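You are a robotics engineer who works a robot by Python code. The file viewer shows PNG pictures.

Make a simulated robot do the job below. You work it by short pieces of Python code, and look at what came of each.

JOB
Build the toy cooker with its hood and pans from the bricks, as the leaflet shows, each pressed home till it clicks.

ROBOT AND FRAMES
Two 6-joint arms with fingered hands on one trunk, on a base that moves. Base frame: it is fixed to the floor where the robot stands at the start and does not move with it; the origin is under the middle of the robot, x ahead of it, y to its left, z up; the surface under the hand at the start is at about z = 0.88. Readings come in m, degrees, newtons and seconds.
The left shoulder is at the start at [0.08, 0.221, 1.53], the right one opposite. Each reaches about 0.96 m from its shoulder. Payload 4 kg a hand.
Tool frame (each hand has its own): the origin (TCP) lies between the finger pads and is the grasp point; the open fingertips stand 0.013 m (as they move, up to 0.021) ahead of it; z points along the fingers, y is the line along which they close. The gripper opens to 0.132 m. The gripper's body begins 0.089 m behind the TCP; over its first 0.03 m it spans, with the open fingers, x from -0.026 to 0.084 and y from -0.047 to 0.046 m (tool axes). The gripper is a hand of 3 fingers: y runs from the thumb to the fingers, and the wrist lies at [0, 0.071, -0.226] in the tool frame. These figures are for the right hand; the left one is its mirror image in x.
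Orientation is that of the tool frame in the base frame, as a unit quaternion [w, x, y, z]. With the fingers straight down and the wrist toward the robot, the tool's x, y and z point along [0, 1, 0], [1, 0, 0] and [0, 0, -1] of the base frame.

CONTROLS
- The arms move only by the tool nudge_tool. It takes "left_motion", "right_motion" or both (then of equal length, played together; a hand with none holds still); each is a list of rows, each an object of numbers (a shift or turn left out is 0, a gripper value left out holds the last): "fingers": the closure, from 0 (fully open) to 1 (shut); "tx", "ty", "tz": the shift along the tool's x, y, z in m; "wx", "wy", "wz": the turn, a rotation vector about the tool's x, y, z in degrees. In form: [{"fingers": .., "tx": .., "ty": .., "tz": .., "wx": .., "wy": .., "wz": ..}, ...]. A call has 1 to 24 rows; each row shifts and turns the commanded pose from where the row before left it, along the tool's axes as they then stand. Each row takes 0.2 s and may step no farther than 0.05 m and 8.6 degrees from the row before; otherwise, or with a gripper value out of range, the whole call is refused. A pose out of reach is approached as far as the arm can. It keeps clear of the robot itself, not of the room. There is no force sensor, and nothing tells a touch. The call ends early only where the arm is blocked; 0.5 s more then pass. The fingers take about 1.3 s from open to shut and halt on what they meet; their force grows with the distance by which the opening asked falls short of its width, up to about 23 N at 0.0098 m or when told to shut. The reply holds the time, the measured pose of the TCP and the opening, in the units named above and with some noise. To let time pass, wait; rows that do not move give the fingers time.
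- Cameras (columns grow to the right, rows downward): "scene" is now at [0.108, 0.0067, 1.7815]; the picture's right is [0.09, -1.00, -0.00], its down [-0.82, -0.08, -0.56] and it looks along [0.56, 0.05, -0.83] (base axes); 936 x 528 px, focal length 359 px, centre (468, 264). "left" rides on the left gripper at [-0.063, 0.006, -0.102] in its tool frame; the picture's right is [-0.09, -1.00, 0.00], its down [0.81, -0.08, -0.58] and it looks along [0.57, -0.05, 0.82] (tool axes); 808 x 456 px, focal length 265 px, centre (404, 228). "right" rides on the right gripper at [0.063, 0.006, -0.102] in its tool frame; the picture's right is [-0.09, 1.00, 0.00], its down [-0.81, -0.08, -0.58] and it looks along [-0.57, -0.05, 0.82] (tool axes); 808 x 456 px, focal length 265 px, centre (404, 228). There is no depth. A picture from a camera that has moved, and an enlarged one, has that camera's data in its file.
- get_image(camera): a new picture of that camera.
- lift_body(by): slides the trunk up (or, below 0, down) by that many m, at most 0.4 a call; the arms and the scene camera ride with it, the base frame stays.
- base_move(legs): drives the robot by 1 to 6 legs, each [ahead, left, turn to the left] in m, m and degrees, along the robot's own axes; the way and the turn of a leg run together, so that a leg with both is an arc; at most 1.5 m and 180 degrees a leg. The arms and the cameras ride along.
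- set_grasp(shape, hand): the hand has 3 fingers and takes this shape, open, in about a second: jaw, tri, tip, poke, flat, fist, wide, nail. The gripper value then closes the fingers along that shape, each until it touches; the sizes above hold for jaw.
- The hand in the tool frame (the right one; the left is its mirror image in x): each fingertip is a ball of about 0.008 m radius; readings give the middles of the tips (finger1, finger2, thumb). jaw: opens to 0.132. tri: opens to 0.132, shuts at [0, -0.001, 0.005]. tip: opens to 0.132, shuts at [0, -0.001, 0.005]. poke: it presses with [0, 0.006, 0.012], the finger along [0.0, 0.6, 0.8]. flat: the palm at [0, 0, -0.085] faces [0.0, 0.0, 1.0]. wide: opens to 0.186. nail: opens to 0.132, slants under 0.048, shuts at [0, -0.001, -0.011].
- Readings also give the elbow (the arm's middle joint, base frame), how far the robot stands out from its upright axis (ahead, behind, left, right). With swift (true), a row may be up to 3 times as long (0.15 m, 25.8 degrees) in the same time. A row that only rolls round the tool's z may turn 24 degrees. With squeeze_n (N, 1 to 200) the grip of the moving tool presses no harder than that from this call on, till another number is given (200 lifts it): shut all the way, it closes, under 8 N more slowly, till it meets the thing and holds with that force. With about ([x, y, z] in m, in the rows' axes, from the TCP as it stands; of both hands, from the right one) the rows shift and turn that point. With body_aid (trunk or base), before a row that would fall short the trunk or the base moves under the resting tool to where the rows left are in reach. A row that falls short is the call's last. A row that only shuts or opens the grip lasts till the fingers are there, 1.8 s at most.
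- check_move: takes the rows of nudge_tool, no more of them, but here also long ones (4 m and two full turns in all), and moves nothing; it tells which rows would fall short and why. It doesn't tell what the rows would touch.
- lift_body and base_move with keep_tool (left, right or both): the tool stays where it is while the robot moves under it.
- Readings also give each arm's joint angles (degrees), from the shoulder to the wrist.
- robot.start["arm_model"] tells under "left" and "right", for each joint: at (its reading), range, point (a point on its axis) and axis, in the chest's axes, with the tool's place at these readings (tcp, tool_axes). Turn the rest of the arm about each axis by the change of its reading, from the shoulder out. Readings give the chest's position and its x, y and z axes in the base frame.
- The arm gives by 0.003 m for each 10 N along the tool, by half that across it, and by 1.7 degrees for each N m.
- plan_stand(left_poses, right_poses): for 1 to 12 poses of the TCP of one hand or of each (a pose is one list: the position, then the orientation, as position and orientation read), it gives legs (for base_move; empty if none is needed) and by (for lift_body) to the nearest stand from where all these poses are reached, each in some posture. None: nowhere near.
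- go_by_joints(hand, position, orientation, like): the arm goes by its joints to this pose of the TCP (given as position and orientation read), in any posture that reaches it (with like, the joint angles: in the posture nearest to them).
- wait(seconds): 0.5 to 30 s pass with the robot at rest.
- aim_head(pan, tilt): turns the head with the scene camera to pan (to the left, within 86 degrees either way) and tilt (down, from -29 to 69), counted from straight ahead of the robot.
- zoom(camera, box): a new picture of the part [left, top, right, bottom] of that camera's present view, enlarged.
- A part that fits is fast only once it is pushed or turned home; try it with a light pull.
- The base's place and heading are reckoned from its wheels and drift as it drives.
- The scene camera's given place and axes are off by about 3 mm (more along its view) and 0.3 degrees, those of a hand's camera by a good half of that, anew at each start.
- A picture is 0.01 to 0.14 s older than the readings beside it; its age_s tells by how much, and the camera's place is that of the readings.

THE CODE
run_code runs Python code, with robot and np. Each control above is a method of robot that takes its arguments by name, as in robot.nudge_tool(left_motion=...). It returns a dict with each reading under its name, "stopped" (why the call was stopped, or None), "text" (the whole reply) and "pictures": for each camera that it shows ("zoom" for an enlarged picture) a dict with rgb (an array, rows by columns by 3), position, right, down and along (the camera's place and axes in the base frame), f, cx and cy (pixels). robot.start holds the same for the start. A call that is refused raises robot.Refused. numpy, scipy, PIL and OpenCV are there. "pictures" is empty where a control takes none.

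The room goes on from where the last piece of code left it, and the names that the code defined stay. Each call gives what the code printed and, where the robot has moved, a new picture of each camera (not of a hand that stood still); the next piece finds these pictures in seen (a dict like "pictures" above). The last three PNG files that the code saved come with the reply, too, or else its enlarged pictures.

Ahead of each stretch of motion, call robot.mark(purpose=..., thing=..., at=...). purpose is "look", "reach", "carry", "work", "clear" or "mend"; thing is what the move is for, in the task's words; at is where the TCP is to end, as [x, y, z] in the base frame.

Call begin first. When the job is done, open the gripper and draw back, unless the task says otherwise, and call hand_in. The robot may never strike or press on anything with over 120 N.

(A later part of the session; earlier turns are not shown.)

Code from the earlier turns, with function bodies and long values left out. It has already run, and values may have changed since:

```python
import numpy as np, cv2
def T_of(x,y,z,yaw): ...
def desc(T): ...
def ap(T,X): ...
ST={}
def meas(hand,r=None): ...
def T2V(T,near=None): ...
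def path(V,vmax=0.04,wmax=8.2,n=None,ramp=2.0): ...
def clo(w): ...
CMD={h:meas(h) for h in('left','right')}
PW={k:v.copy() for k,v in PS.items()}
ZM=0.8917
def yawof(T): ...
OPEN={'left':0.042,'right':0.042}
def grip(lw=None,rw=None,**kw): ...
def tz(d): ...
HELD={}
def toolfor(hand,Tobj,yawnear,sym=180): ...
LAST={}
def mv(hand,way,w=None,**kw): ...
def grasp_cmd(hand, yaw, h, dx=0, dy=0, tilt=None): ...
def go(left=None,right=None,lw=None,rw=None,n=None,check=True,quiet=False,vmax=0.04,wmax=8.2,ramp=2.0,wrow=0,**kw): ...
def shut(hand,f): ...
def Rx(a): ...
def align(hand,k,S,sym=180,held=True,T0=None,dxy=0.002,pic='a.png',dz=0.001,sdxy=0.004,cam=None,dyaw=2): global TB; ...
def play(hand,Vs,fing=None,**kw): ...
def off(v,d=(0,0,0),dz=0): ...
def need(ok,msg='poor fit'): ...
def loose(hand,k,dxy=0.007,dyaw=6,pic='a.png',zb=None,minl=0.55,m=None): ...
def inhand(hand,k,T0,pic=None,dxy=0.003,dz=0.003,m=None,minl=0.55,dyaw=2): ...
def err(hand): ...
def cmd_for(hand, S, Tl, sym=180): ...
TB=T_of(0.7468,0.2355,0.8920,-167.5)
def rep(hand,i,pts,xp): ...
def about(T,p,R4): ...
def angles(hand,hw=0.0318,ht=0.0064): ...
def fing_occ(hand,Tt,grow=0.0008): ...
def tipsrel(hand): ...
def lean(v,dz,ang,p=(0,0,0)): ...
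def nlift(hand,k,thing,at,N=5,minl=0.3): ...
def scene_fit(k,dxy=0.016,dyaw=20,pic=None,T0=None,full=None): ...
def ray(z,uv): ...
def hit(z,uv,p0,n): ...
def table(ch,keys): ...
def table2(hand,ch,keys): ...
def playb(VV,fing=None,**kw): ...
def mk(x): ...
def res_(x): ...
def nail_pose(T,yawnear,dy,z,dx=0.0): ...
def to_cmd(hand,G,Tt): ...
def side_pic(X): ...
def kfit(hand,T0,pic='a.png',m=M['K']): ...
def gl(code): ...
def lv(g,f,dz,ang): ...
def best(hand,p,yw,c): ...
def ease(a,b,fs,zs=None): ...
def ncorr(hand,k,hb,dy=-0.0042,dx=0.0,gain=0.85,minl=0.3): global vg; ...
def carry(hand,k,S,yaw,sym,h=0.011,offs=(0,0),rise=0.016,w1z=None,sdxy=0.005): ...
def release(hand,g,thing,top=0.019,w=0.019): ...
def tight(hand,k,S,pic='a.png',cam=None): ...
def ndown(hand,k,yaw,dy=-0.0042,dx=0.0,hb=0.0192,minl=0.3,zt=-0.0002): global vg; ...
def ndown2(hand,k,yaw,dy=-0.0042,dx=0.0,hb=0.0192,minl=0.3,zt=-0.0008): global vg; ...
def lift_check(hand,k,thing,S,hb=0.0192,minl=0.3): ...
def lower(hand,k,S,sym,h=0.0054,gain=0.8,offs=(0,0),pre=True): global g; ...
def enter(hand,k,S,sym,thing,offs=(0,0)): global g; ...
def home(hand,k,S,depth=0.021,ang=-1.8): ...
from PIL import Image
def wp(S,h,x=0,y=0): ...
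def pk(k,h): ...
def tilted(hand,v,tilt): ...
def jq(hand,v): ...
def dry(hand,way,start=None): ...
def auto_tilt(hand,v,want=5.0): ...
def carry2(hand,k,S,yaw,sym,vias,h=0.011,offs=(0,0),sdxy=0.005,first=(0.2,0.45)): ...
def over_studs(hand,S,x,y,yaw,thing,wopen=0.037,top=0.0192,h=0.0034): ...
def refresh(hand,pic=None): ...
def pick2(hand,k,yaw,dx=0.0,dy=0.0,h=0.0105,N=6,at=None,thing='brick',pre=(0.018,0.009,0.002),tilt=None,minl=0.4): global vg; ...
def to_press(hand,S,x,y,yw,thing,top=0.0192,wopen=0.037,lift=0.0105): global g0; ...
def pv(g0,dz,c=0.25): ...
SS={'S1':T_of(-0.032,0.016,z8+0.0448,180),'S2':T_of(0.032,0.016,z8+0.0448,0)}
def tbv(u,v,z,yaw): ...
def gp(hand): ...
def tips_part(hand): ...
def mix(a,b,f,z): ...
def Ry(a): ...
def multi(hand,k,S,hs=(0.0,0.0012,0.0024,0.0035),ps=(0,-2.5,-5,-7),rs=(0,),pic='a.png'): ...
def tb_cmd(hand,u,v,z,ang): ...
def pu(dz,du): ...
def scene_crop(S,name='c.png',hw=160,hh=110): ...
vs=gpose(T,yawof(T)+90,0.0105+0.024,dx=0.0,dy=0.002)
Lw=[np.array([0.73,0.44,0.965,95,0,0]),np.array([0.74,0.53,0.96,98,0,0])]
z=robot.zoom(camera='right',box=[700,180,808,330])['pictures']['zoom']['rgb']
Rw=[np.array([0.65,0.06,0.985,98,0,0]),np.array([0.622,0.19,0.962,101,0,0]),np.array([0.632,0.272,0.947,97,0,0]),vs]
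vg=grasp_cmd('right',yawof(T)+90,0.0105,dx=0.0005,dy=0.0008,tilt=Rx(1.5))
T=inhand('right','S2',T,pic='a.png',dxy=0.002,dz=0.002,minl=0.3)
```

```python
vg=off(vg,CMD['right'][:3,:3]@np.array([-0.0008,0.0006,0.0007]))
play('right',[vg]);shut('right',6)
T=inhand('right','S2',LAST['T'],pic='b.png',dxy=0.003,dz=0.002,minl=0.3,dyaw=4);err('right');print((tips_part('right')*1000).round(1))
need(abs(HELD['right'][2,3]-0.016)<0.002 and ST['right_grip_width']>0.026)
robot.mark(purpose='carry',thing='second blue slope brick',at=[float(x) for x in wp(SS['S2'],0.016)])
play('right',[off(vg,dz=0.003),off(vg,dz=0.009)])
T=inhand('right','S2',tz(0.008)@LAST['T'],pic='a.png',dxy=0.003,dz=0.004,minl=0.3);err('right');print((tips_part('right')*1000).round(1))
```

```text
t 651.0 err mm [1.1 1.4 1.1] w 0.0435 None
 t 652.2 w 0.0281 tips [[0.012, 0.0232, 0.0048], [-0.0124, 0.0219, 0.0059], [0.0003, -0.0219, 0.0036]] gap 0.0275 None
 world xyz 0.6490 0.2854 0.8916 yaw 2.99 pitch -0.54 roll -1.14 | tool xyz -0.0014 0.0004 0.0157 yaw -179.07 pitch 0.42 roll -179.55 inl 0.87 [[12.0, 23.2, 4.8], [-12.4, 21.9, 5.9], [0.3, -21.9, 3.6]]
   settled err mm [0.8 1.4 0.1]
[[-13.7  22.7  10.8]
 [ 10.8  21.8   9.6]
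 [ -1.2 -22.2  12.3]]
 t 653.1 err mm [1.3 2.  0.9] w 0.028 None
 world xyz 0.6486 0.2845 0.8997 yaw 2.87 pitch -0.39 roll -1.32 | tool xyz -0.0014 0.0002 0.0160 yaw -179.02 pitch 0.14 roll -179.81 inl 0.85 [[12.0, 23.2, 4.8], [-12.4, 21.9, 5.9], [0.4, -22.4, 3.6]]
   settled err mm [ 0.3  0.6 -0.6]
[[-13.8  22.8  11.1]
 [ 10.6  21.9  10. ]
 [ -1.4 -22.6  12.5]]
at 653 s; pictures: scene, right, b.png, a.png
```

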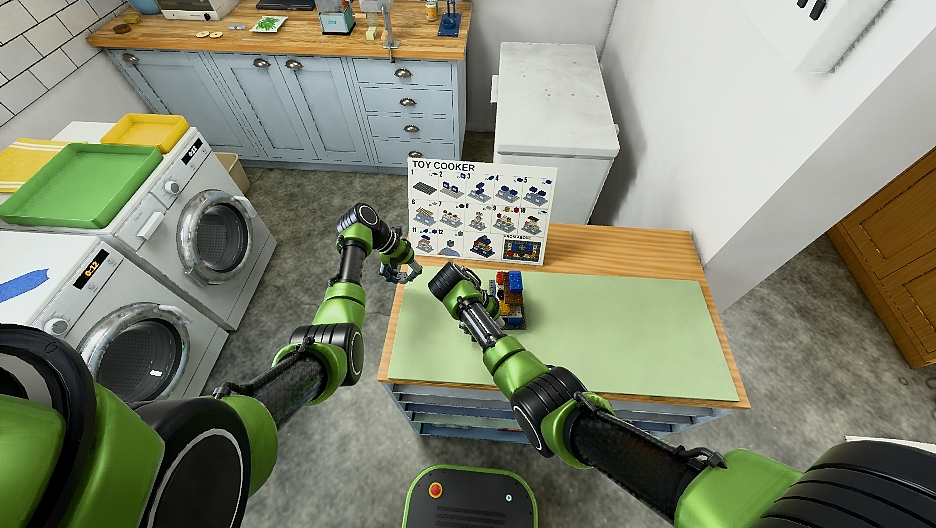

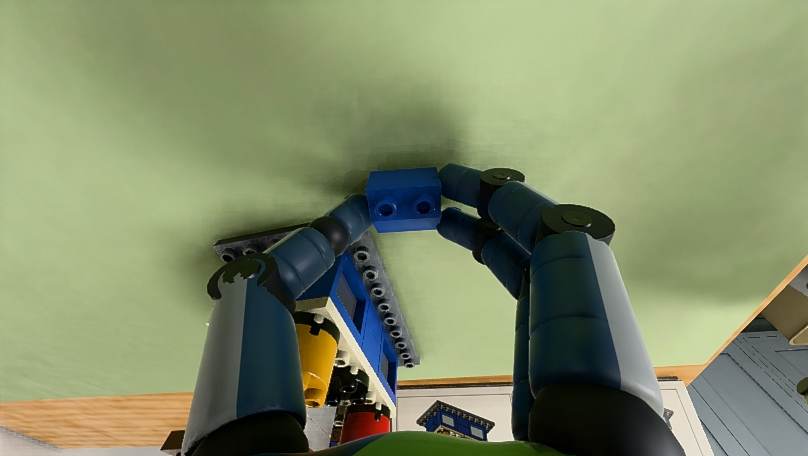

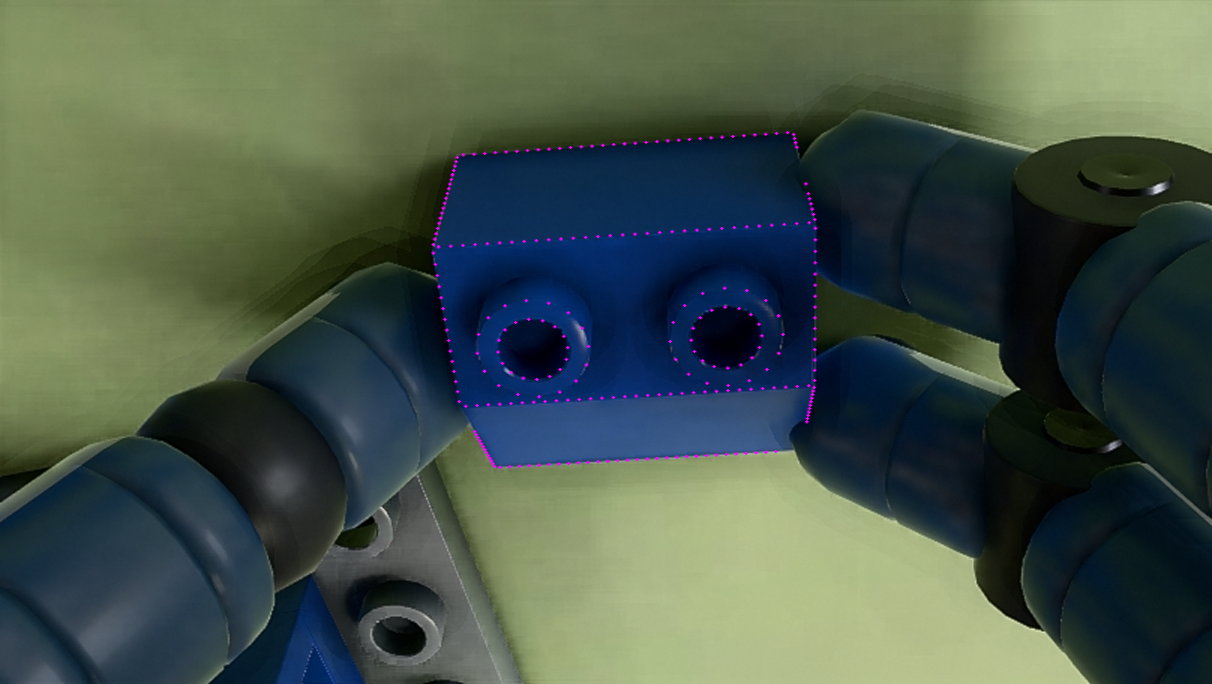

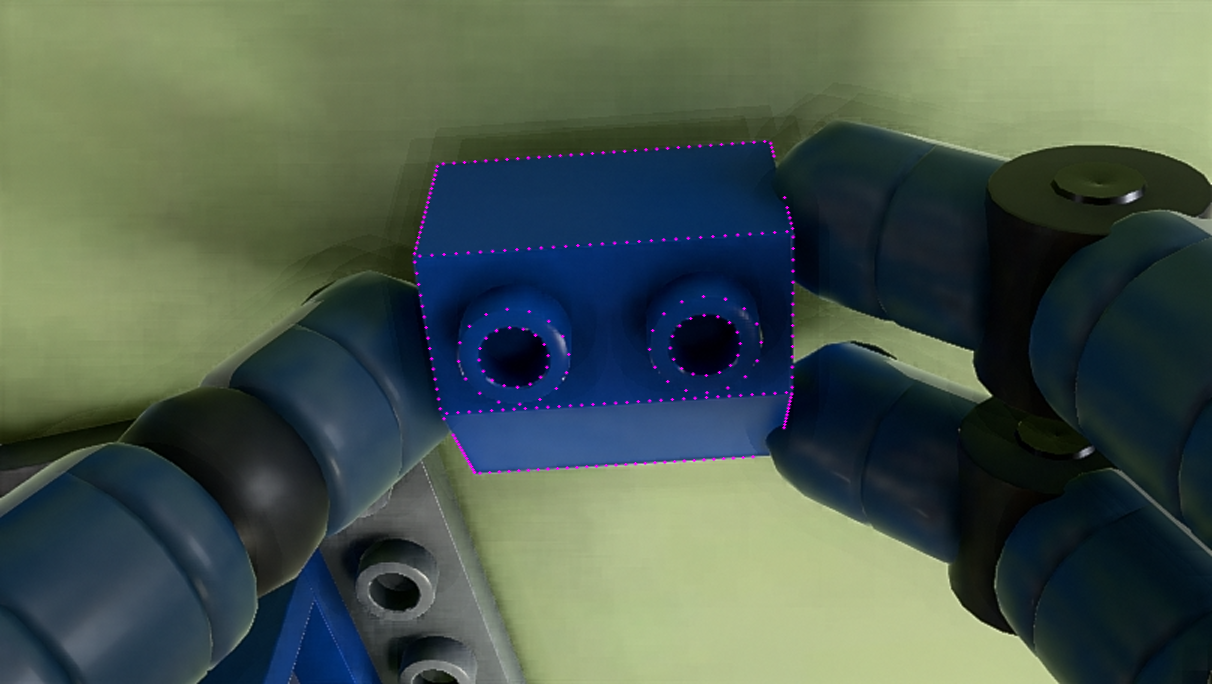

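```python
vh=toolfor('right',TB@SS['S2']@T_of(0.0055,0,0.011,0),-78,sym=360)
spec=[((0.108,-0.072,0.045),78),((0.135,-0.058,0.065),45),((0.138,-0.035,0.085),10),((0.128,-0.012,0.108),-25),((0.095,0.008,0.130),-55),((0.058,0.016,0.130),-73)]
way=[]
for pnt,yw_ in spec:
    p=ap(TB,np.array([pnt]))[0];vv,tl=auto_tilt('right',np.r_[p,yw_,0,0],7);way.append(vv);print(tl,end=' ')
way.append(vh);dry('right',way)
# clearance of hand points from the cooker's bounding boxes
def clear(hand,way,held=None):
    v0=T2V(CMD[hand],way[0][3]);Ts=path([v0]+list(way),0.04,8.2,ramp=2.0);sx=1 if hand=='right' else -1
    P=[((x,0.023,0.005),0.009) for x in(-0.012,0.012)]+[((x,0.04,-0.008),0.012) for x in(-0.012,0.012)]+[((x,0.058,-0.04),0.014) for x in(-0.012,0.012)]+[((0,-0.023,0.004),0.011),((0,-0.04,-0.014),0.012),((0,-0.058,-0.042),0.014),((0.075*sx,0.006,-0.1),0.022),((0,0,-0.12),0.047)]
    if held is not None: P+=[(tuple(ap(held,np.array([[a,b,c]]))[0]),0.0) for a in(-0.016,0.016) for b in(-0.016,0.016) for c in(0,0.006)]
    B=[((-0.08,-0.048,0),(0.08,0.048,0.011)),((-0.064,-0.032,0),(0.064,0.032,0.055)),((-0.064,-0.032,0),(0.064,0,0.081)),((-0.048,-0.016,0),(0.048,0.032,0.1)),((-0.048,0,0),(0.016,0.032,0.119)),((-1,-1,-1),(1,1,0))]
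    out=[]
    for T in Ts:
        Q=ap(np.linalg.inv(TB)@T,np.array([p for p,r in P]));R=np.array([r for p,r in P])
        out.append(min((np.linalg.norm(np.maximum(0,np.maximum(np.array(lo)-Q,Q-np.array(hi))),axis=1)-R).min() for lo,hi in B))
    print('clearance mm',(np.array(out)*1000).round(0).astype(int).tolist())
clear('right',way,HELD['right'])
```

```text
16 28 30 24 6 0 24 rows
0 [0.644, 0.283, 0.92, 91.958, 0.676, -2.53] ([-35, 23, 59, -32, -106, -51], 9.3)
2 [0.632, 0.278, 0.935, 80.735, 8.102, -11.609] ([-35, 13, 77, -27, -107, -40], 8.0)
4 [0.618, 0.271, 0.946, 66.43, 12.814, -17.862] ([-34, 7, 87, -19, -108, -26], 7.1)
6 [0.607, 0.262, 0.954, 50.884, 15.707, -22.072] ([-31, 2, 94, -10, -108, -12], 7.1)
8 [0.606, 0.251, 0.964, 34.435, 15.998, -24.092] ([-28, 0, 97, 0, -109, 0], 6.3)
10 [0.607, 0.24, 0.973, 17.948, 15.978, -25.238] ([-24, -1, 100, 9, -108, 12], 6.7)
12 [0.609, 0.23, 0.983, 1.538, 15.579, -25.072] ([-19, -2, 102, 19, -108, 24], 7.4)
14 [0.616, 0.22, 0.994, -14.736, 13.399, -23.009] ([-16, -2, 103, 28, -108, 37], 7.4)
16 [0.626, 0.211, 1.005, -30.505, 10.264, -19.246] ([-13, 0, 103, 34, -107, 52], 7.7)
18 [0.642, 0.204, 1.018, -44.109, 5.648, -11.316] ([-11, 6, 98, 39, -109, 69], 5.5)
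20 [0.664, 0.202, 1.023, -58.306, 1.931, -4.168] ([-9, 11, 92, 41, -107, 84], 7.8)
22 [0.7, 0.202, 1.022, -73.886, 0.003, 0.001] ([-8, 17, 85, 41, -100, 97], 15.1)
23 [0.718, 0.206, 1.015, -77.129, 0.159, 0.002] ([-8, 19, 81, 40, -96, 98], 18.8)
clearance mm [8, 12, 20, 26, 30, 34, 37, 39, 35, 33, 35, 38, 41, 43, 42, 41, 41, 40, 37, 32, 25, 18, 14, 1]
at 653 s; pictures: none, as the robot has not moved
```

```python
vh=toolfor('right',TB@SS['S2']@T_of(0.007,0,0.011,0),-78,sym=360);way[-1]=vh
mv('right',way,n=24,ramp=2.0) if False else mv('right',way,n=26)
align('right','S2',SS['S2'],sym=360,dxy=0.002,sdxy=0.006);err('right');print((tips_part('right')*1000).round(1))
```

```text
t 659.5 right 26 rows; meas [  0.7162   0.2081   1.0173 -77.1425   0.1267  -0.101 ] err mm [-0.1  2.3  2.6] w 0.028 chest z 1.5624
 in-hand change [-0.18 -0.05  0.09 -0.28  0.19  0.13]
 struct xyz 0.7480 0.2312 0.8907 yaw -168.03 pitch -0.04 roll 0.11 inl 0.79 n 1423 | part inl 0.93 n 162
 part vs slot: mm [ 6.27  0.71 12.71] deg [-0.46  0.32 -0.05] | tool [  0.7151   0.2076   1.0146 -77.2341   0.3029  -0.1725]
   settled err mm [-1.1  1.8 -0.1]
[[-14.   22.1  10.9]
 [ 10.8  21.9  10. ]
 [ -0.9 -22.3  11.6]]
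at 660 s; pictures: scene, right, a.png
```

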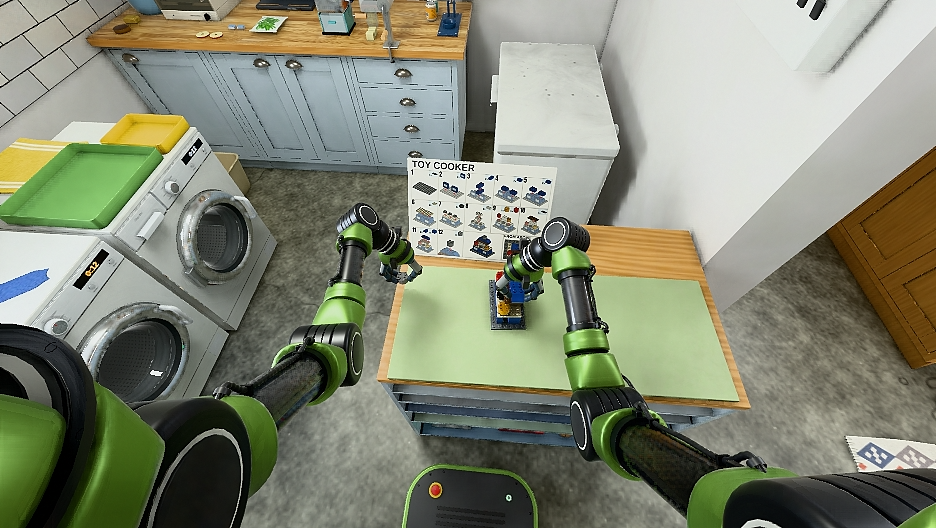

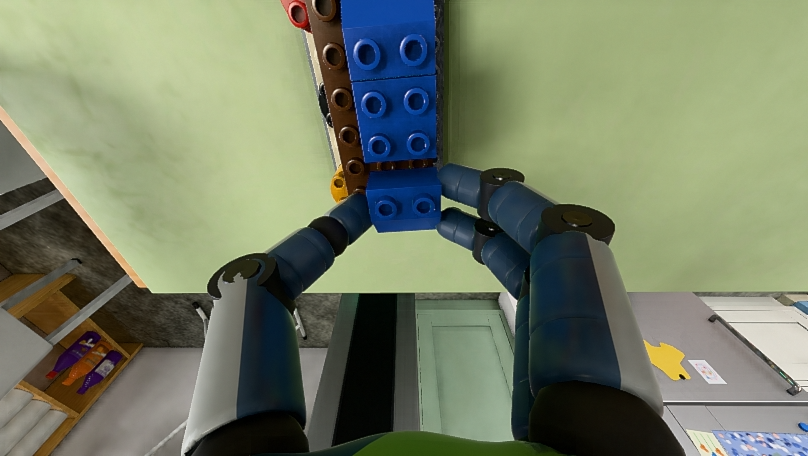

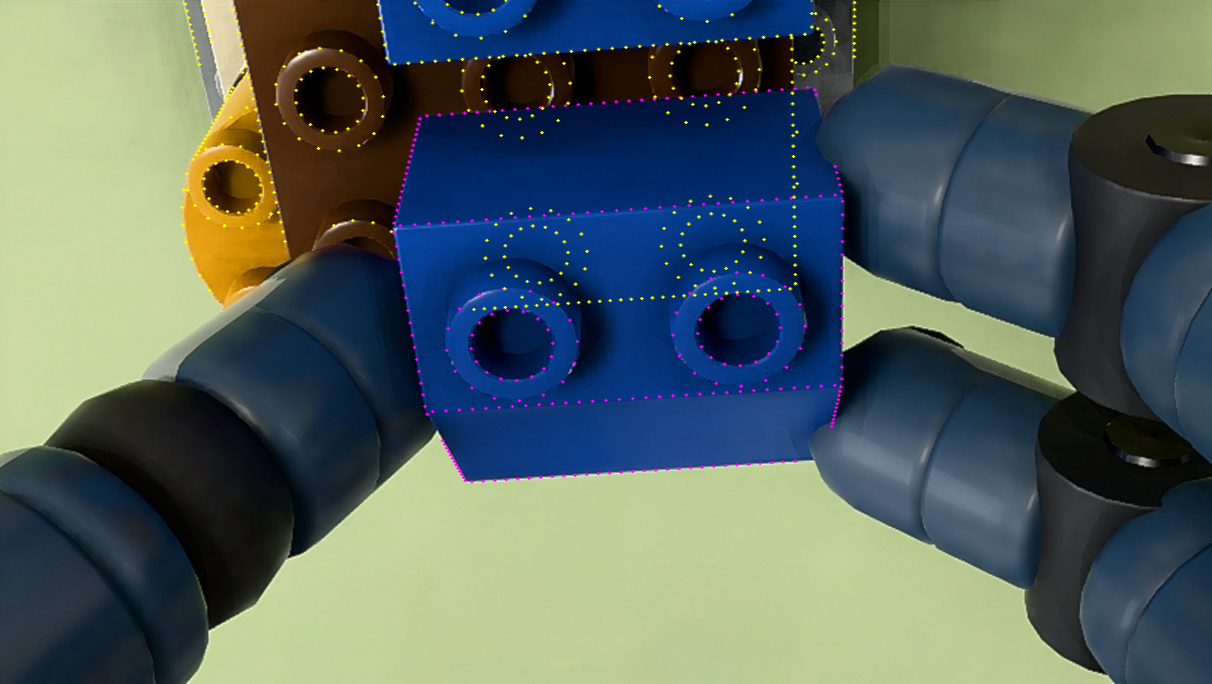

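```python
S=SS['S2']
g=cmd_for('right',S,T_of(0.0022,0.0001,0.0078,0)@Ry(6),sym=360);c=T2V(CMD['right'],-78)
play('right',[mix(c,g,0.6,g[2]+0.002),g])
align('right','S2',S,sym=360,dxy=0.001,sdxy=0.002);err('right');print((tips_part('right')*1000).round(1))
```

```text
t 660.5 err mm [ 0.8 -0.   2.5] w 0.028 None
 in-hand change [-0.13  0.03  0.12  0.07  0.07  0.04]
 struct xyz 0.7493 0.2311 0.8922 yaw -167.95 pitch -0.07 roll 0.17 inl 0.77 n 1307 | part inl 0.91 n 163
 part vs slot: mm [2.25 0.   8.31] deg [ 0.13  6.2  -0.05] | tool [  0.7186   0.2089   1.0116 -77.1779   0.9374  -5.9413]
   settled err mm [0.1 1.9 1.7]
[[-13.8  22.1  10.8]
 [ 11.   21.8   9.9]
 [ -0.8 -22.3  11.5]]
at 661 s; pictures: scene, right, a.png
```

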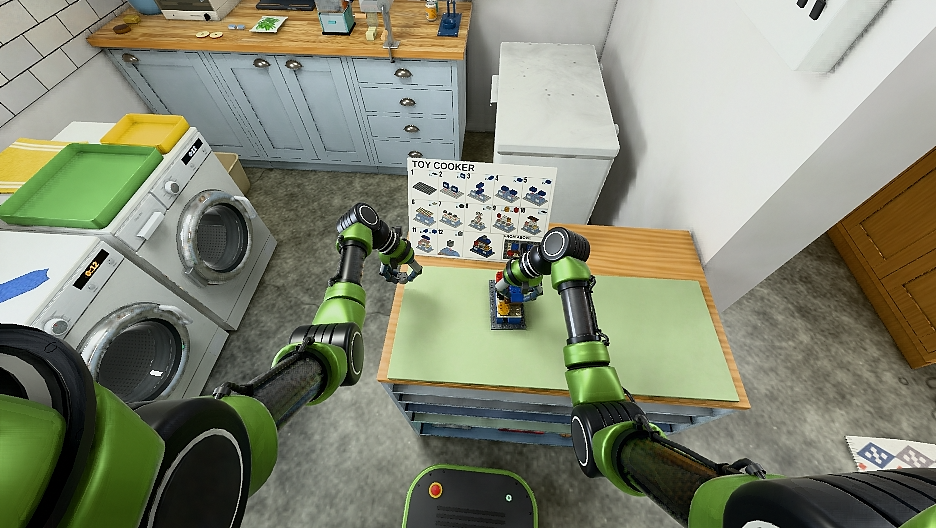

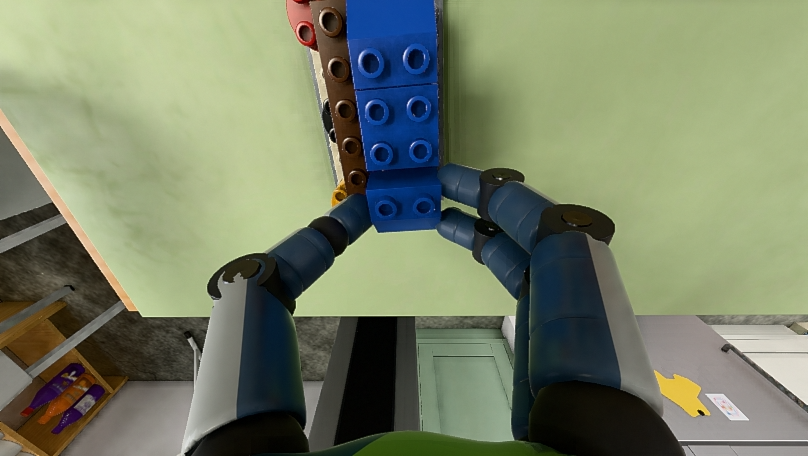

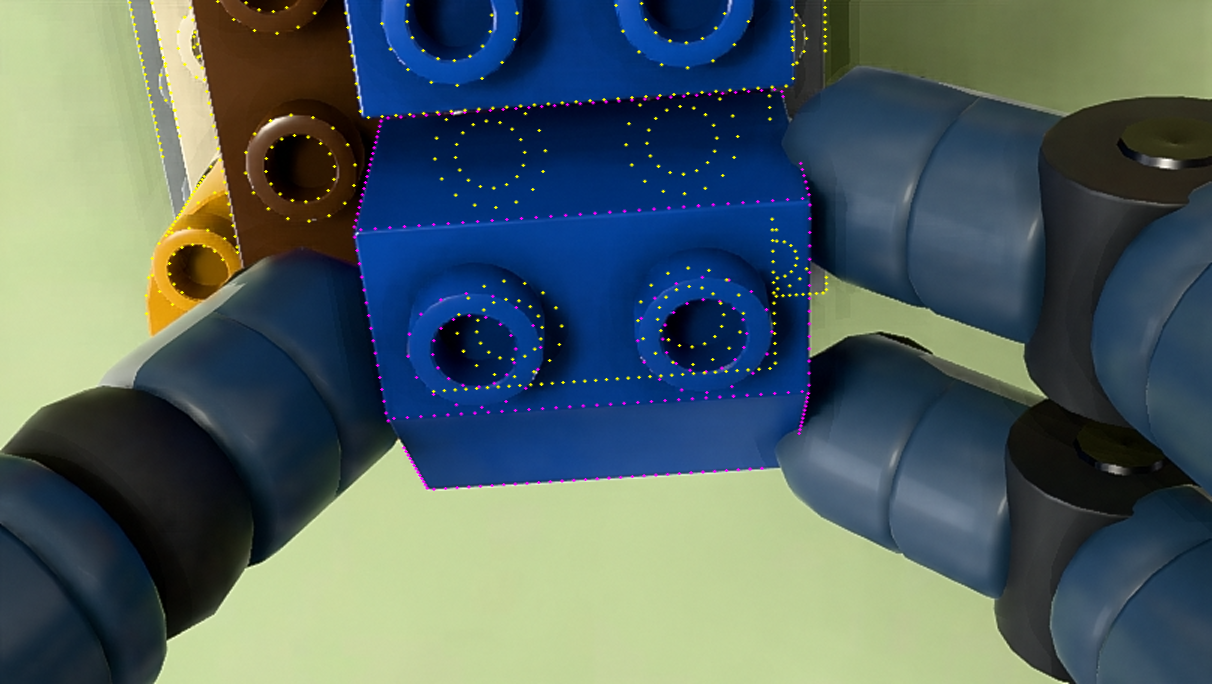

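```python
import inspect
align('right','S2',S,sym=360,dxy=0.001,sdxy=0.002);err('right');tipsrel('right')
from PIL import Image
r=robot.get_image(camera='scene');Image.fromarray(r['pictures']['scene']['rgb']).save('s.png')
```

```text
in-hand change [-0.01  0.    0.01  0.03  0.01 -0.08]
 struct xyz 0.7494 0.2312 0.8922 yaw -167.95 pitch -0.05 roll 0.16 inl 0.79 n 1303 | part inl 0.96 n 163
 part vs slot: mm [ 2.25 -0.01  8.34] deg [ 0.17  6.19 -0.12] | tool [  0.7186   0.2089   1.0116 -77.1779   0.9374  -5.9413]
   settled err mm [0.1 1.9 1.7]
   tips from part origin, tool axes, height mm [[13.5, 22.3, 10.8], [-11.3, 21.7, 9.9], [1.1, -22.3, 11.5]]
at 661 s; pictures: a.png, s.png
```

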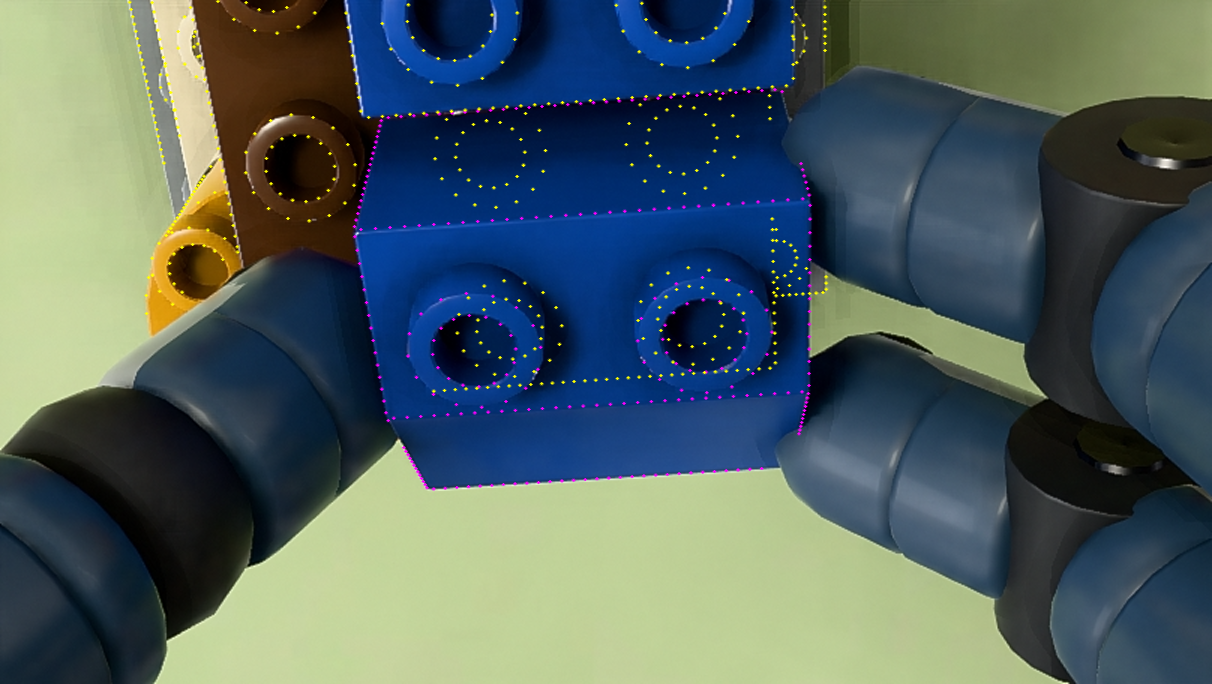

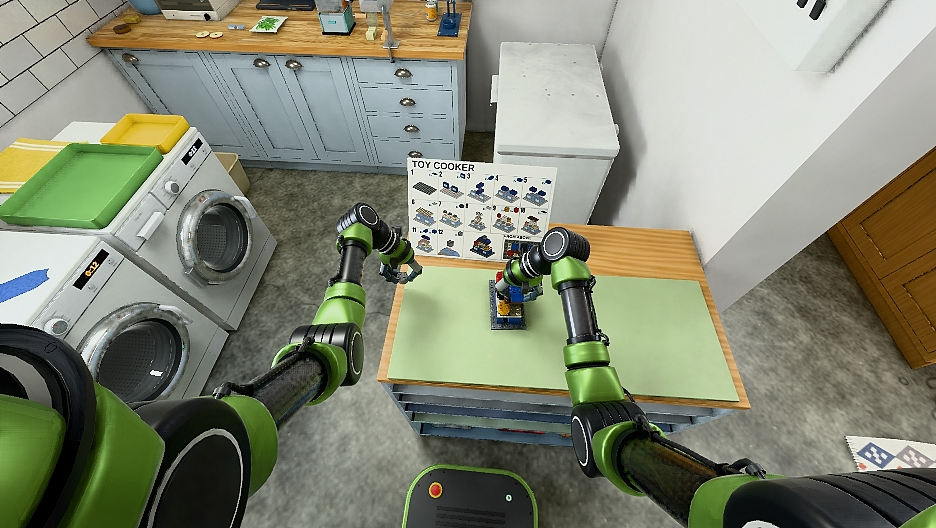

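```python
g=cmd_for('right',S,T_of(0.0003,0,0.0063,0)@Ry(6),sym=360)
print(g-T2V(CMD['right'],-77))
robot.mark(purpose='carry',thing='blue slope brick',at=[float(x) for x in g[:3]])
play('right',[g])
align('right','S2',S,sym=360,dxy=0.001,sdxy=0.002);err('right');tipsrel('right')
```

```text
[ 0.00196371  0.0003626  -0.00204702  0.12353164  0.13255626  0.22255168]
 t 661.2 err mm [0.8 1.2 1.6] w 0.028 None
 in-hand change [ 0.22  0.02 -0.17  0.05 -0.25 -0.01]
 struct xyz 0.7499 0.2312 0.8917 yaw -168.06 pitch -0.11 roll 0.17 inl 0.82 n 1270 | part inl 0.93 n 144
 part vs slot: mm [0.15 0.79 5.25] deg [ 0.21  5.94 -0.17] | tool [  0.7216   0.2088   1.0083 -77.317    0.904   -5.8886]
   settled err mm [1.1 1.4 0.4]
   tips from part origin, tool axes, height mm [[13.7, 22.3, 10.9], [-11.1, 21.7, 10.0], [1.3, -22.3, 11.6]]
at 661 s; pictures: scene, a.png
```

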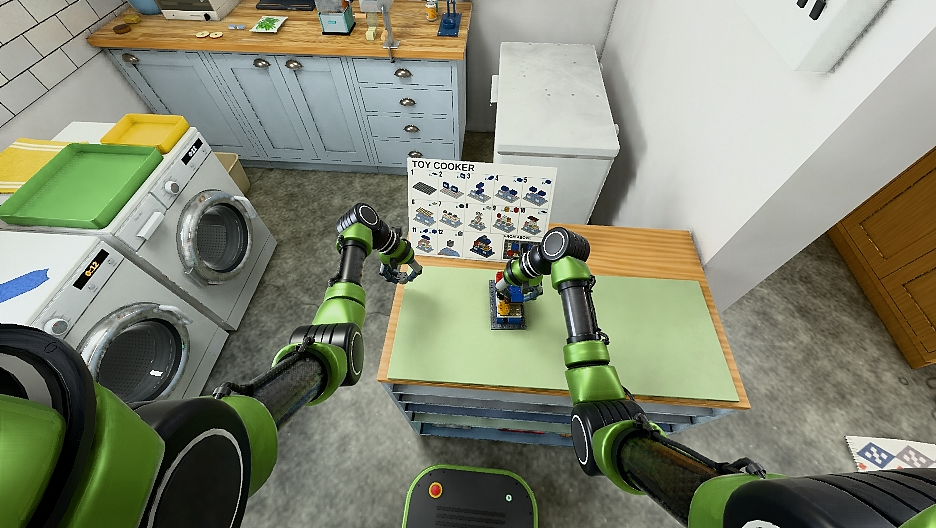

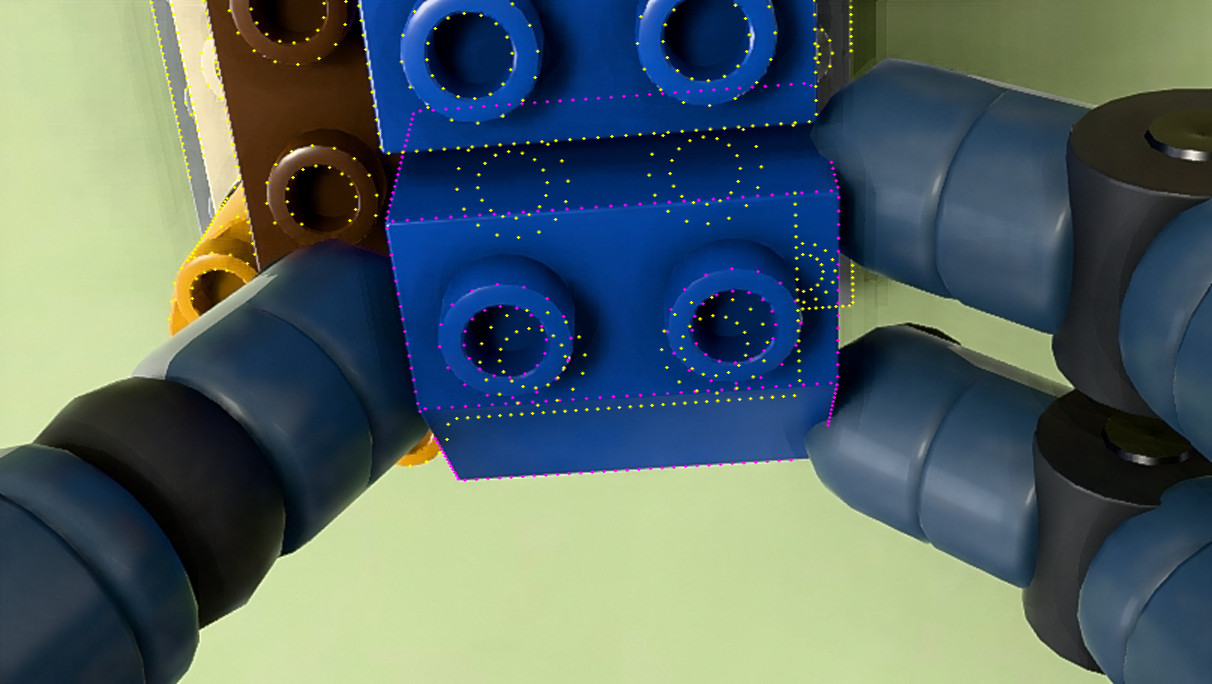

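```python
g1=cmd_for('right',S,T_of(0.0002,0.0001,0.0046,0)@Ry(5.5),sym=360)
g=cmd_for('right',S,T_of(0.0002,0.0000,0.0028,0)@Ry(4.0),sym=360)
robot.mark(purpose='work',thing='blue slope brick',at=[float(x) for x in g[:3]])
play('right',[g1,g])
align('right','S2',S,sym=360,dxy=0.001,sdxy=0.002);err('right');tipsrel('right')
```

```text
t 662.1 err mm [ 0.4 -0.2  2.9] w 0.0283 None
 in-hand change [-0.08  0.05  0.27  0.18 -0.28  0.19]
 struct xyz 0.7477 0.2290 0.8917 yaw -168.05 pitch -0.09 roll 0.15 inl 0.80 n 1233 | part inl 0.92 n 143
 part vs slot: mm [0.21 0.11 3.9 ] deg [-0.05  3.44  0.21] | tool [  0.7197   0.2072   1.0066 -77.1238   0.9142  -3.6362]
   settled err mm [-1.1 -1.   1.1]
   tips from part origin, tool axes, height mm [[13.6, 22.2, 10.7], [-10.6, 22.2, 10.1], [1.3, -23.5, 12.0]]
at 662 s; pictures: scene, a.png
```

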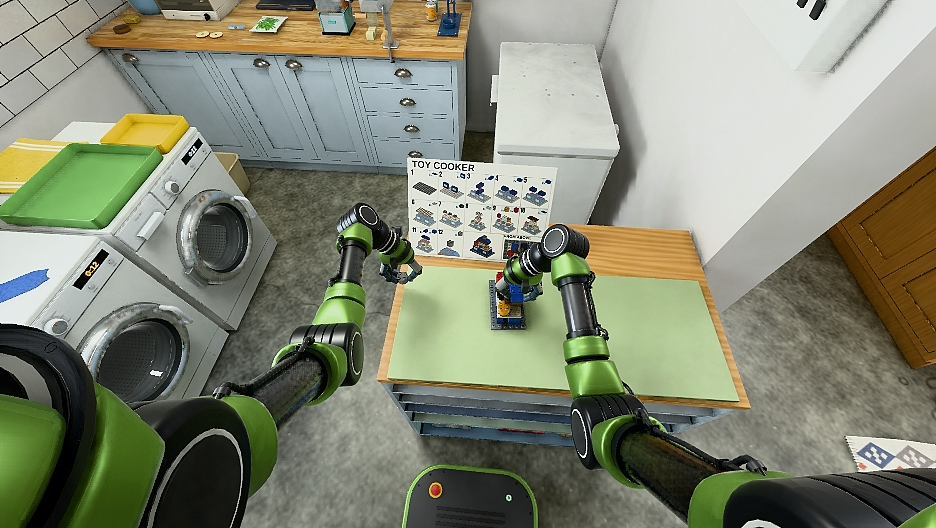

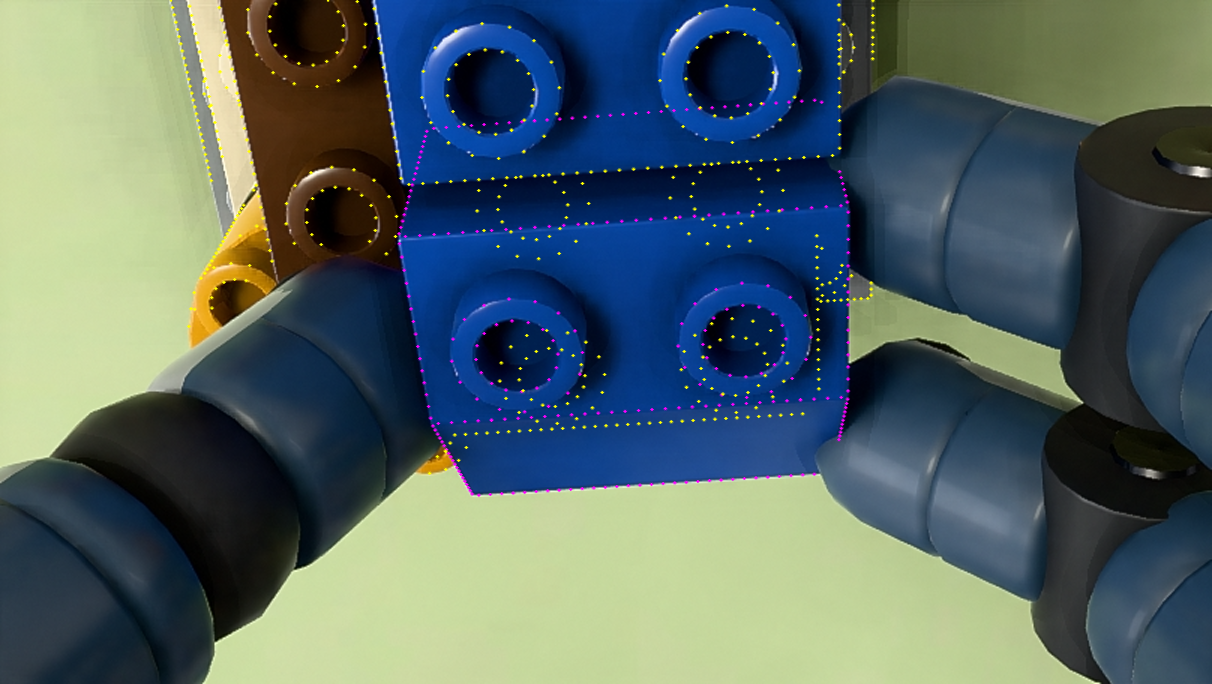

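```python
g1=cmd_for('right',S,T_of(0.0002,0.0001,0.0036,0)@Ry(1.8),sym=360)
g=cmd_for('right',S,T_of(0.0002,0.0001,0.0027,0)@Ry(0.0),sym=360)
print(g-T2V(CMD['right'],-77))
play('right',[g1,g])
align('right','S2',S,sym=360,dxy=0.001,sdxy=0.002);err('right');tipsrel('right')
```

```text
[ 0.00086124  0.0001961  -0.00131792 -0.21776696 -0.77215301  3.35052802]
 t 662.9 err mm [-0.1  0.4  1.8] w 0.0288 None
 in-hand change [ 0.06 -0.03  0.26  1.26  0.84 -0.18]
 struct xyz 0.7478 0.2312 0.8927 yaw -168.07 pitch -0.26 roll 0.57 inl 0.60 n 1180 | part inl 0.92 n 142
 part vs slot: mm [ 0.16 -0.07  3.24] deg [0.66 1.15 0.06] | tool [  0.7209   0.2104   1.0068 -77.112    0.3573  -0.3792]
   settled err mm [-0.7  2.1  2.7]
   tips from part origin, tool axes, height mm [[12.9, 21.0, 10.7], [-10.5, 22.2, 9.8], [1.4, -23.5, 11.7]]
at 663 s; pictures: scene, right, a.png
```

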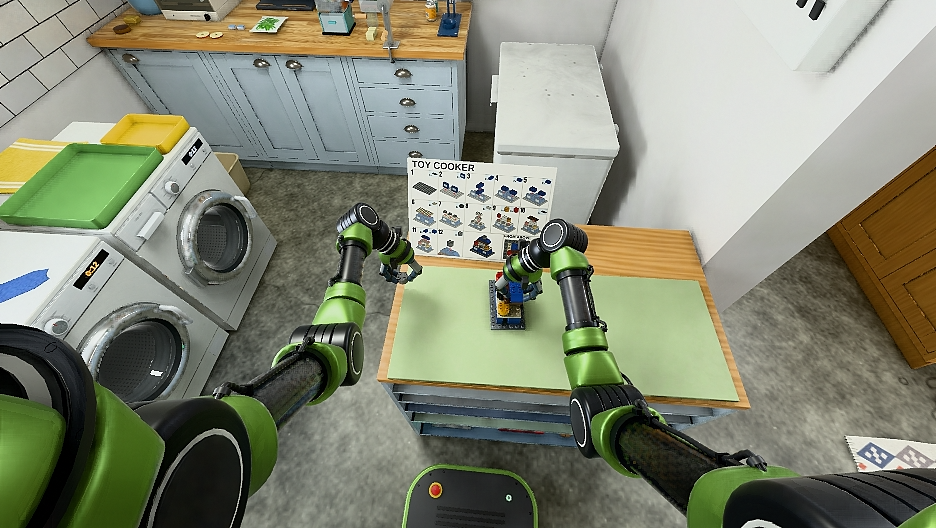

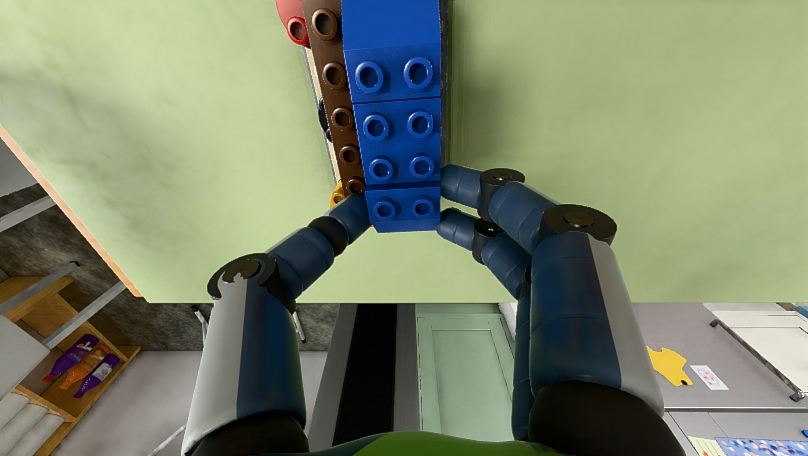

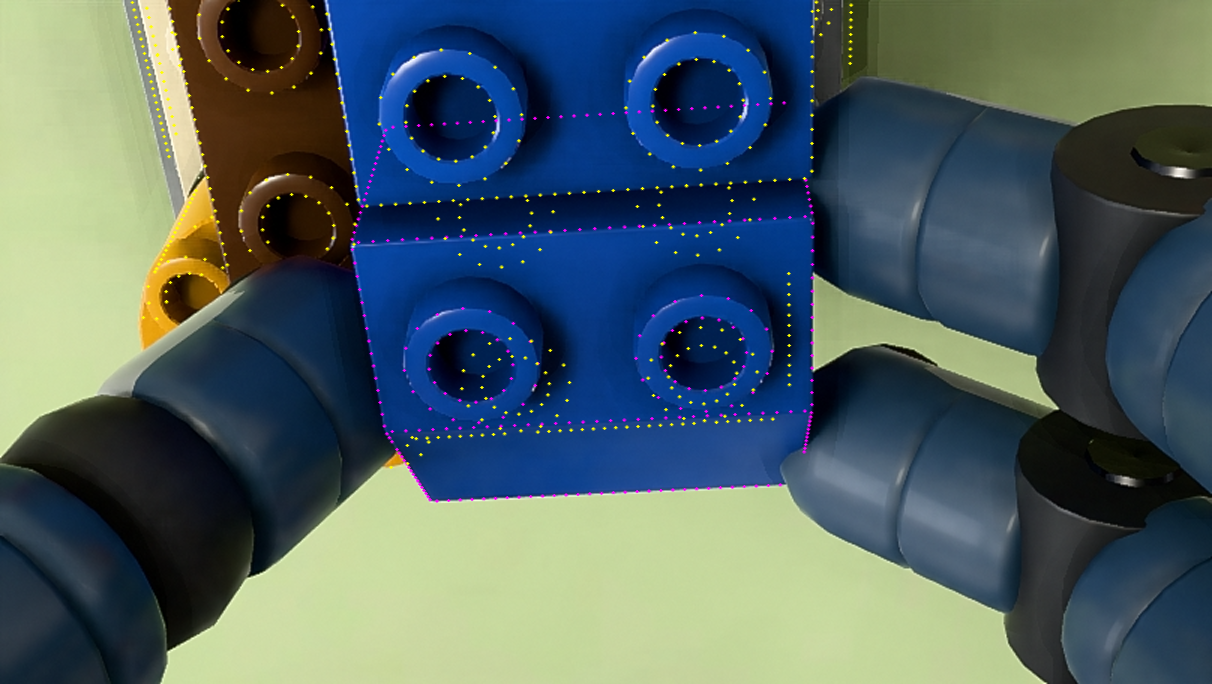

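```python
print(ap(np.linalg.inv(TB)@LAST['Tt'],np.array([[0,0,0.]]))*1000)
gh=tb_cmd('right',0.045,0.015,0.1405,90);c=T2V(CMD['right'],-77);print(gh,gh-c,jq('right',gh))
robot.mark(purpose='work',thing='blue slope brick',at=[float(gh[0]),float(gh[1]),float(gh[2]-0.014)])
grip(rw=0.038)
a=off(c,dz=0.014);d=c*0.5+gh*0.5;d[2]=gh[2]
play('right',[a,d,gh,gh,gh],fing=[None,None,clo(0.001),None,None],squeeze_n=200);OPEN['right']=0.001
refresh('right',pic='b.png')
multi('right','S2',S,hs=(0.002,0.0035),ps=(0,2.5,5))
```

```text
[[ 31.05967878  15.86509465 113.85641027]]
[  0.70802543   0.20673984   1.03091384 -77.97329428  -0.91102467   0.38189503] [-0.0136366  -0.00163399  0.02676444 -0.95401259 -0.96500816  0.51154582] ([-9, 18, 85, 40, -98, 101], 16.8)
 t 664.1 right w 0.0377 tips [[0.0122, 0.0263, 0.0057], [-0.0118, 0.0267, 0.0048], [0.0001, -0.0283, 0.0047]] pos [0.7219, 0.21, 1.0052] None
 t 665.7 err mm [1.  2.2 1.9] w 0.0 None
 struct xyz 0.7490 0.2301 0.8920 yaw -168.15 pitch -0.08 roll 0.15 inl 0.69 n 1052
   settled err mm [1.  0.9 0.5]
 t 665.7 w 0.0 tips in TB frame [[32.2, 22.1, 132.8], [56.0, 25.5, 134.7], [44.5, 5.5, 134.8]]
   [ 0.2  -0.17  3.05  0.34  1.05 -0.1 ] inl 0.77 n 142
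   [ 0.23 -0.19  2.98  0.29  1.04 -0.13] inl 0.74 n 142
   [ 0.22 -0.17  3.    0.32  1.04 -0.12] inl 0.74 n 142
   [-0.35  0.21  3.86  1.34 -1.61  0.73] inl 0.50 n 150
at 666 s; pictures: scene, right, b.png, a.png
```

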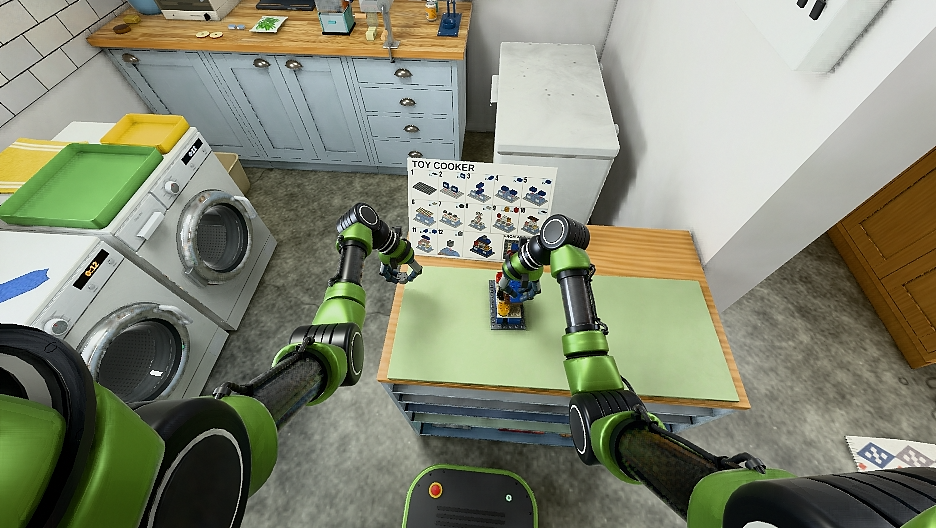

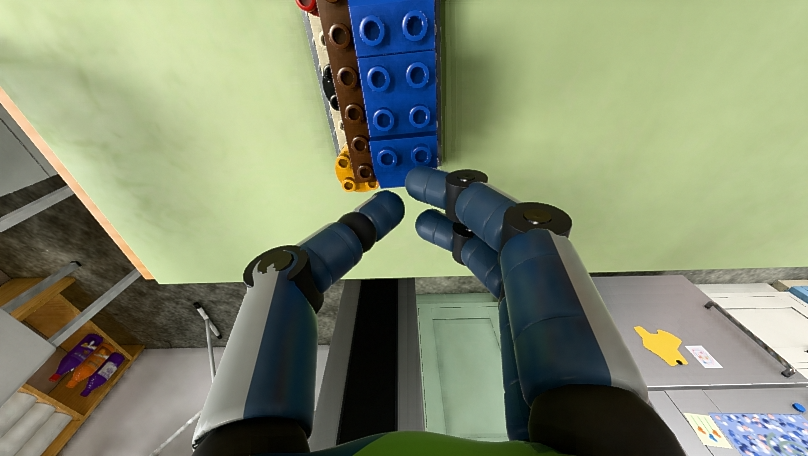

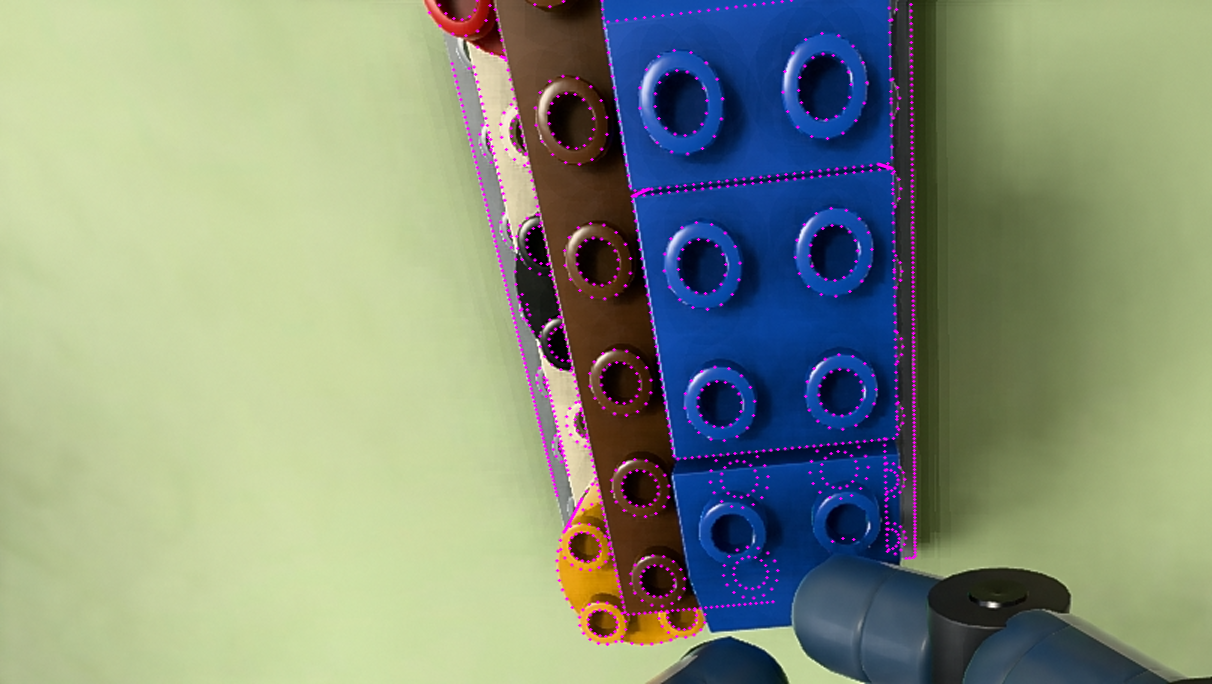

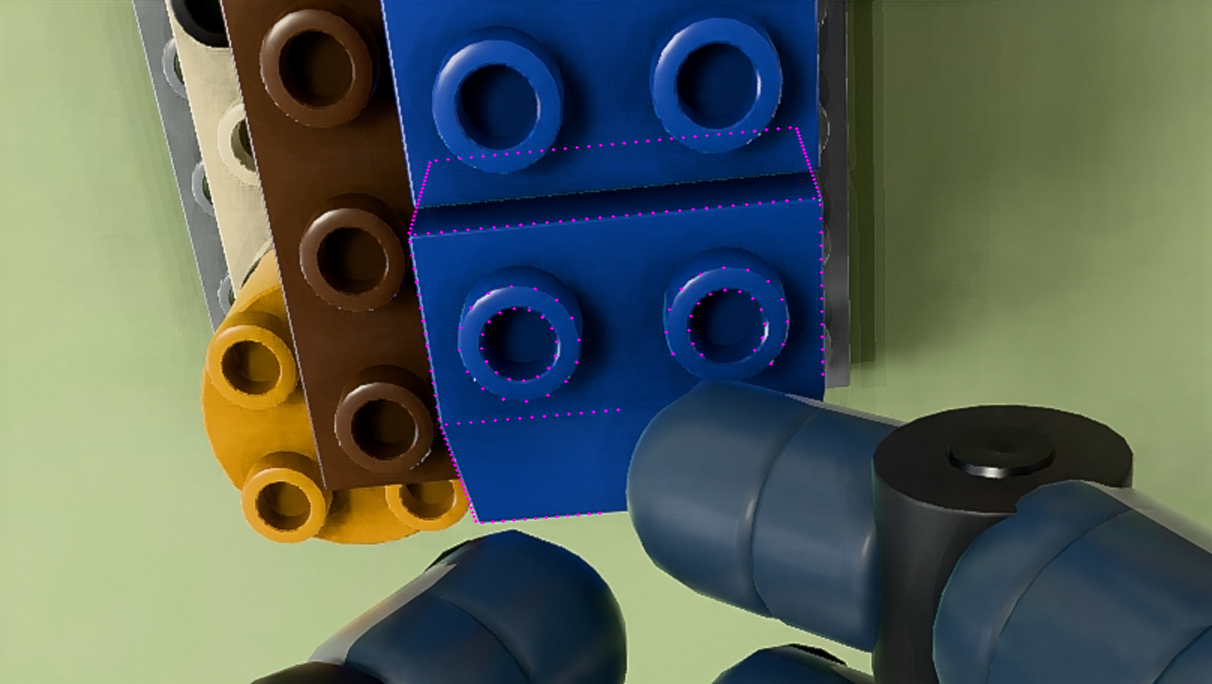

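```python
refresh('right');print(ST['right_fingertips'],ST['right_grip_width'],clo(0.001),clo(0.003),clo(0.038))
print([k for k in ST.keys()])
print(ST['text'][:1500] if 'text' in ST else '')
```

```text
struct xyz 0.7489 0.2302 0.8919 yaw -168.17 pitch -0.13 roll 0.14 inl 0.70 n 1055
   settled err mm [1.  0.9 0.5]
 t 665.7 w 0.0 tips in TB frame [[32.2, 22.1, 132.8], [56.0, 25.5, 134.8], [44.5, 5.5, 134.8]]
[[0.0118, 0.0078, 0.0065], [-0.0121, 0.0112, 0.0047], [-0.0005, -0.0088, 0.0044]] 0.0 0.9924242424242424 0.9772727272727273 0.7121212121212122
['stopped', 'clock', 'left_position', 'left_orientation', 'left_grip_width', 'left_shape', 'left_fingertips', 'left_joint angles', 'left_elbow', 'right_position', 'right_orientation', 'right_grip_width', 'right_shape', 'right_fingertips', 'right_joint angles', 'right_elbow', 'trunk travel left (down, up)', 'robot x, y, heading', 'stands out', 'chest position', 'chest axes', 'head pan, tilt', 'arm_model', "left joints allow a turn about the tool's z of", "right joints allow a turn about the tool's z of", 'taken']
at 666 s; pictures: 2365_zoom.png
```

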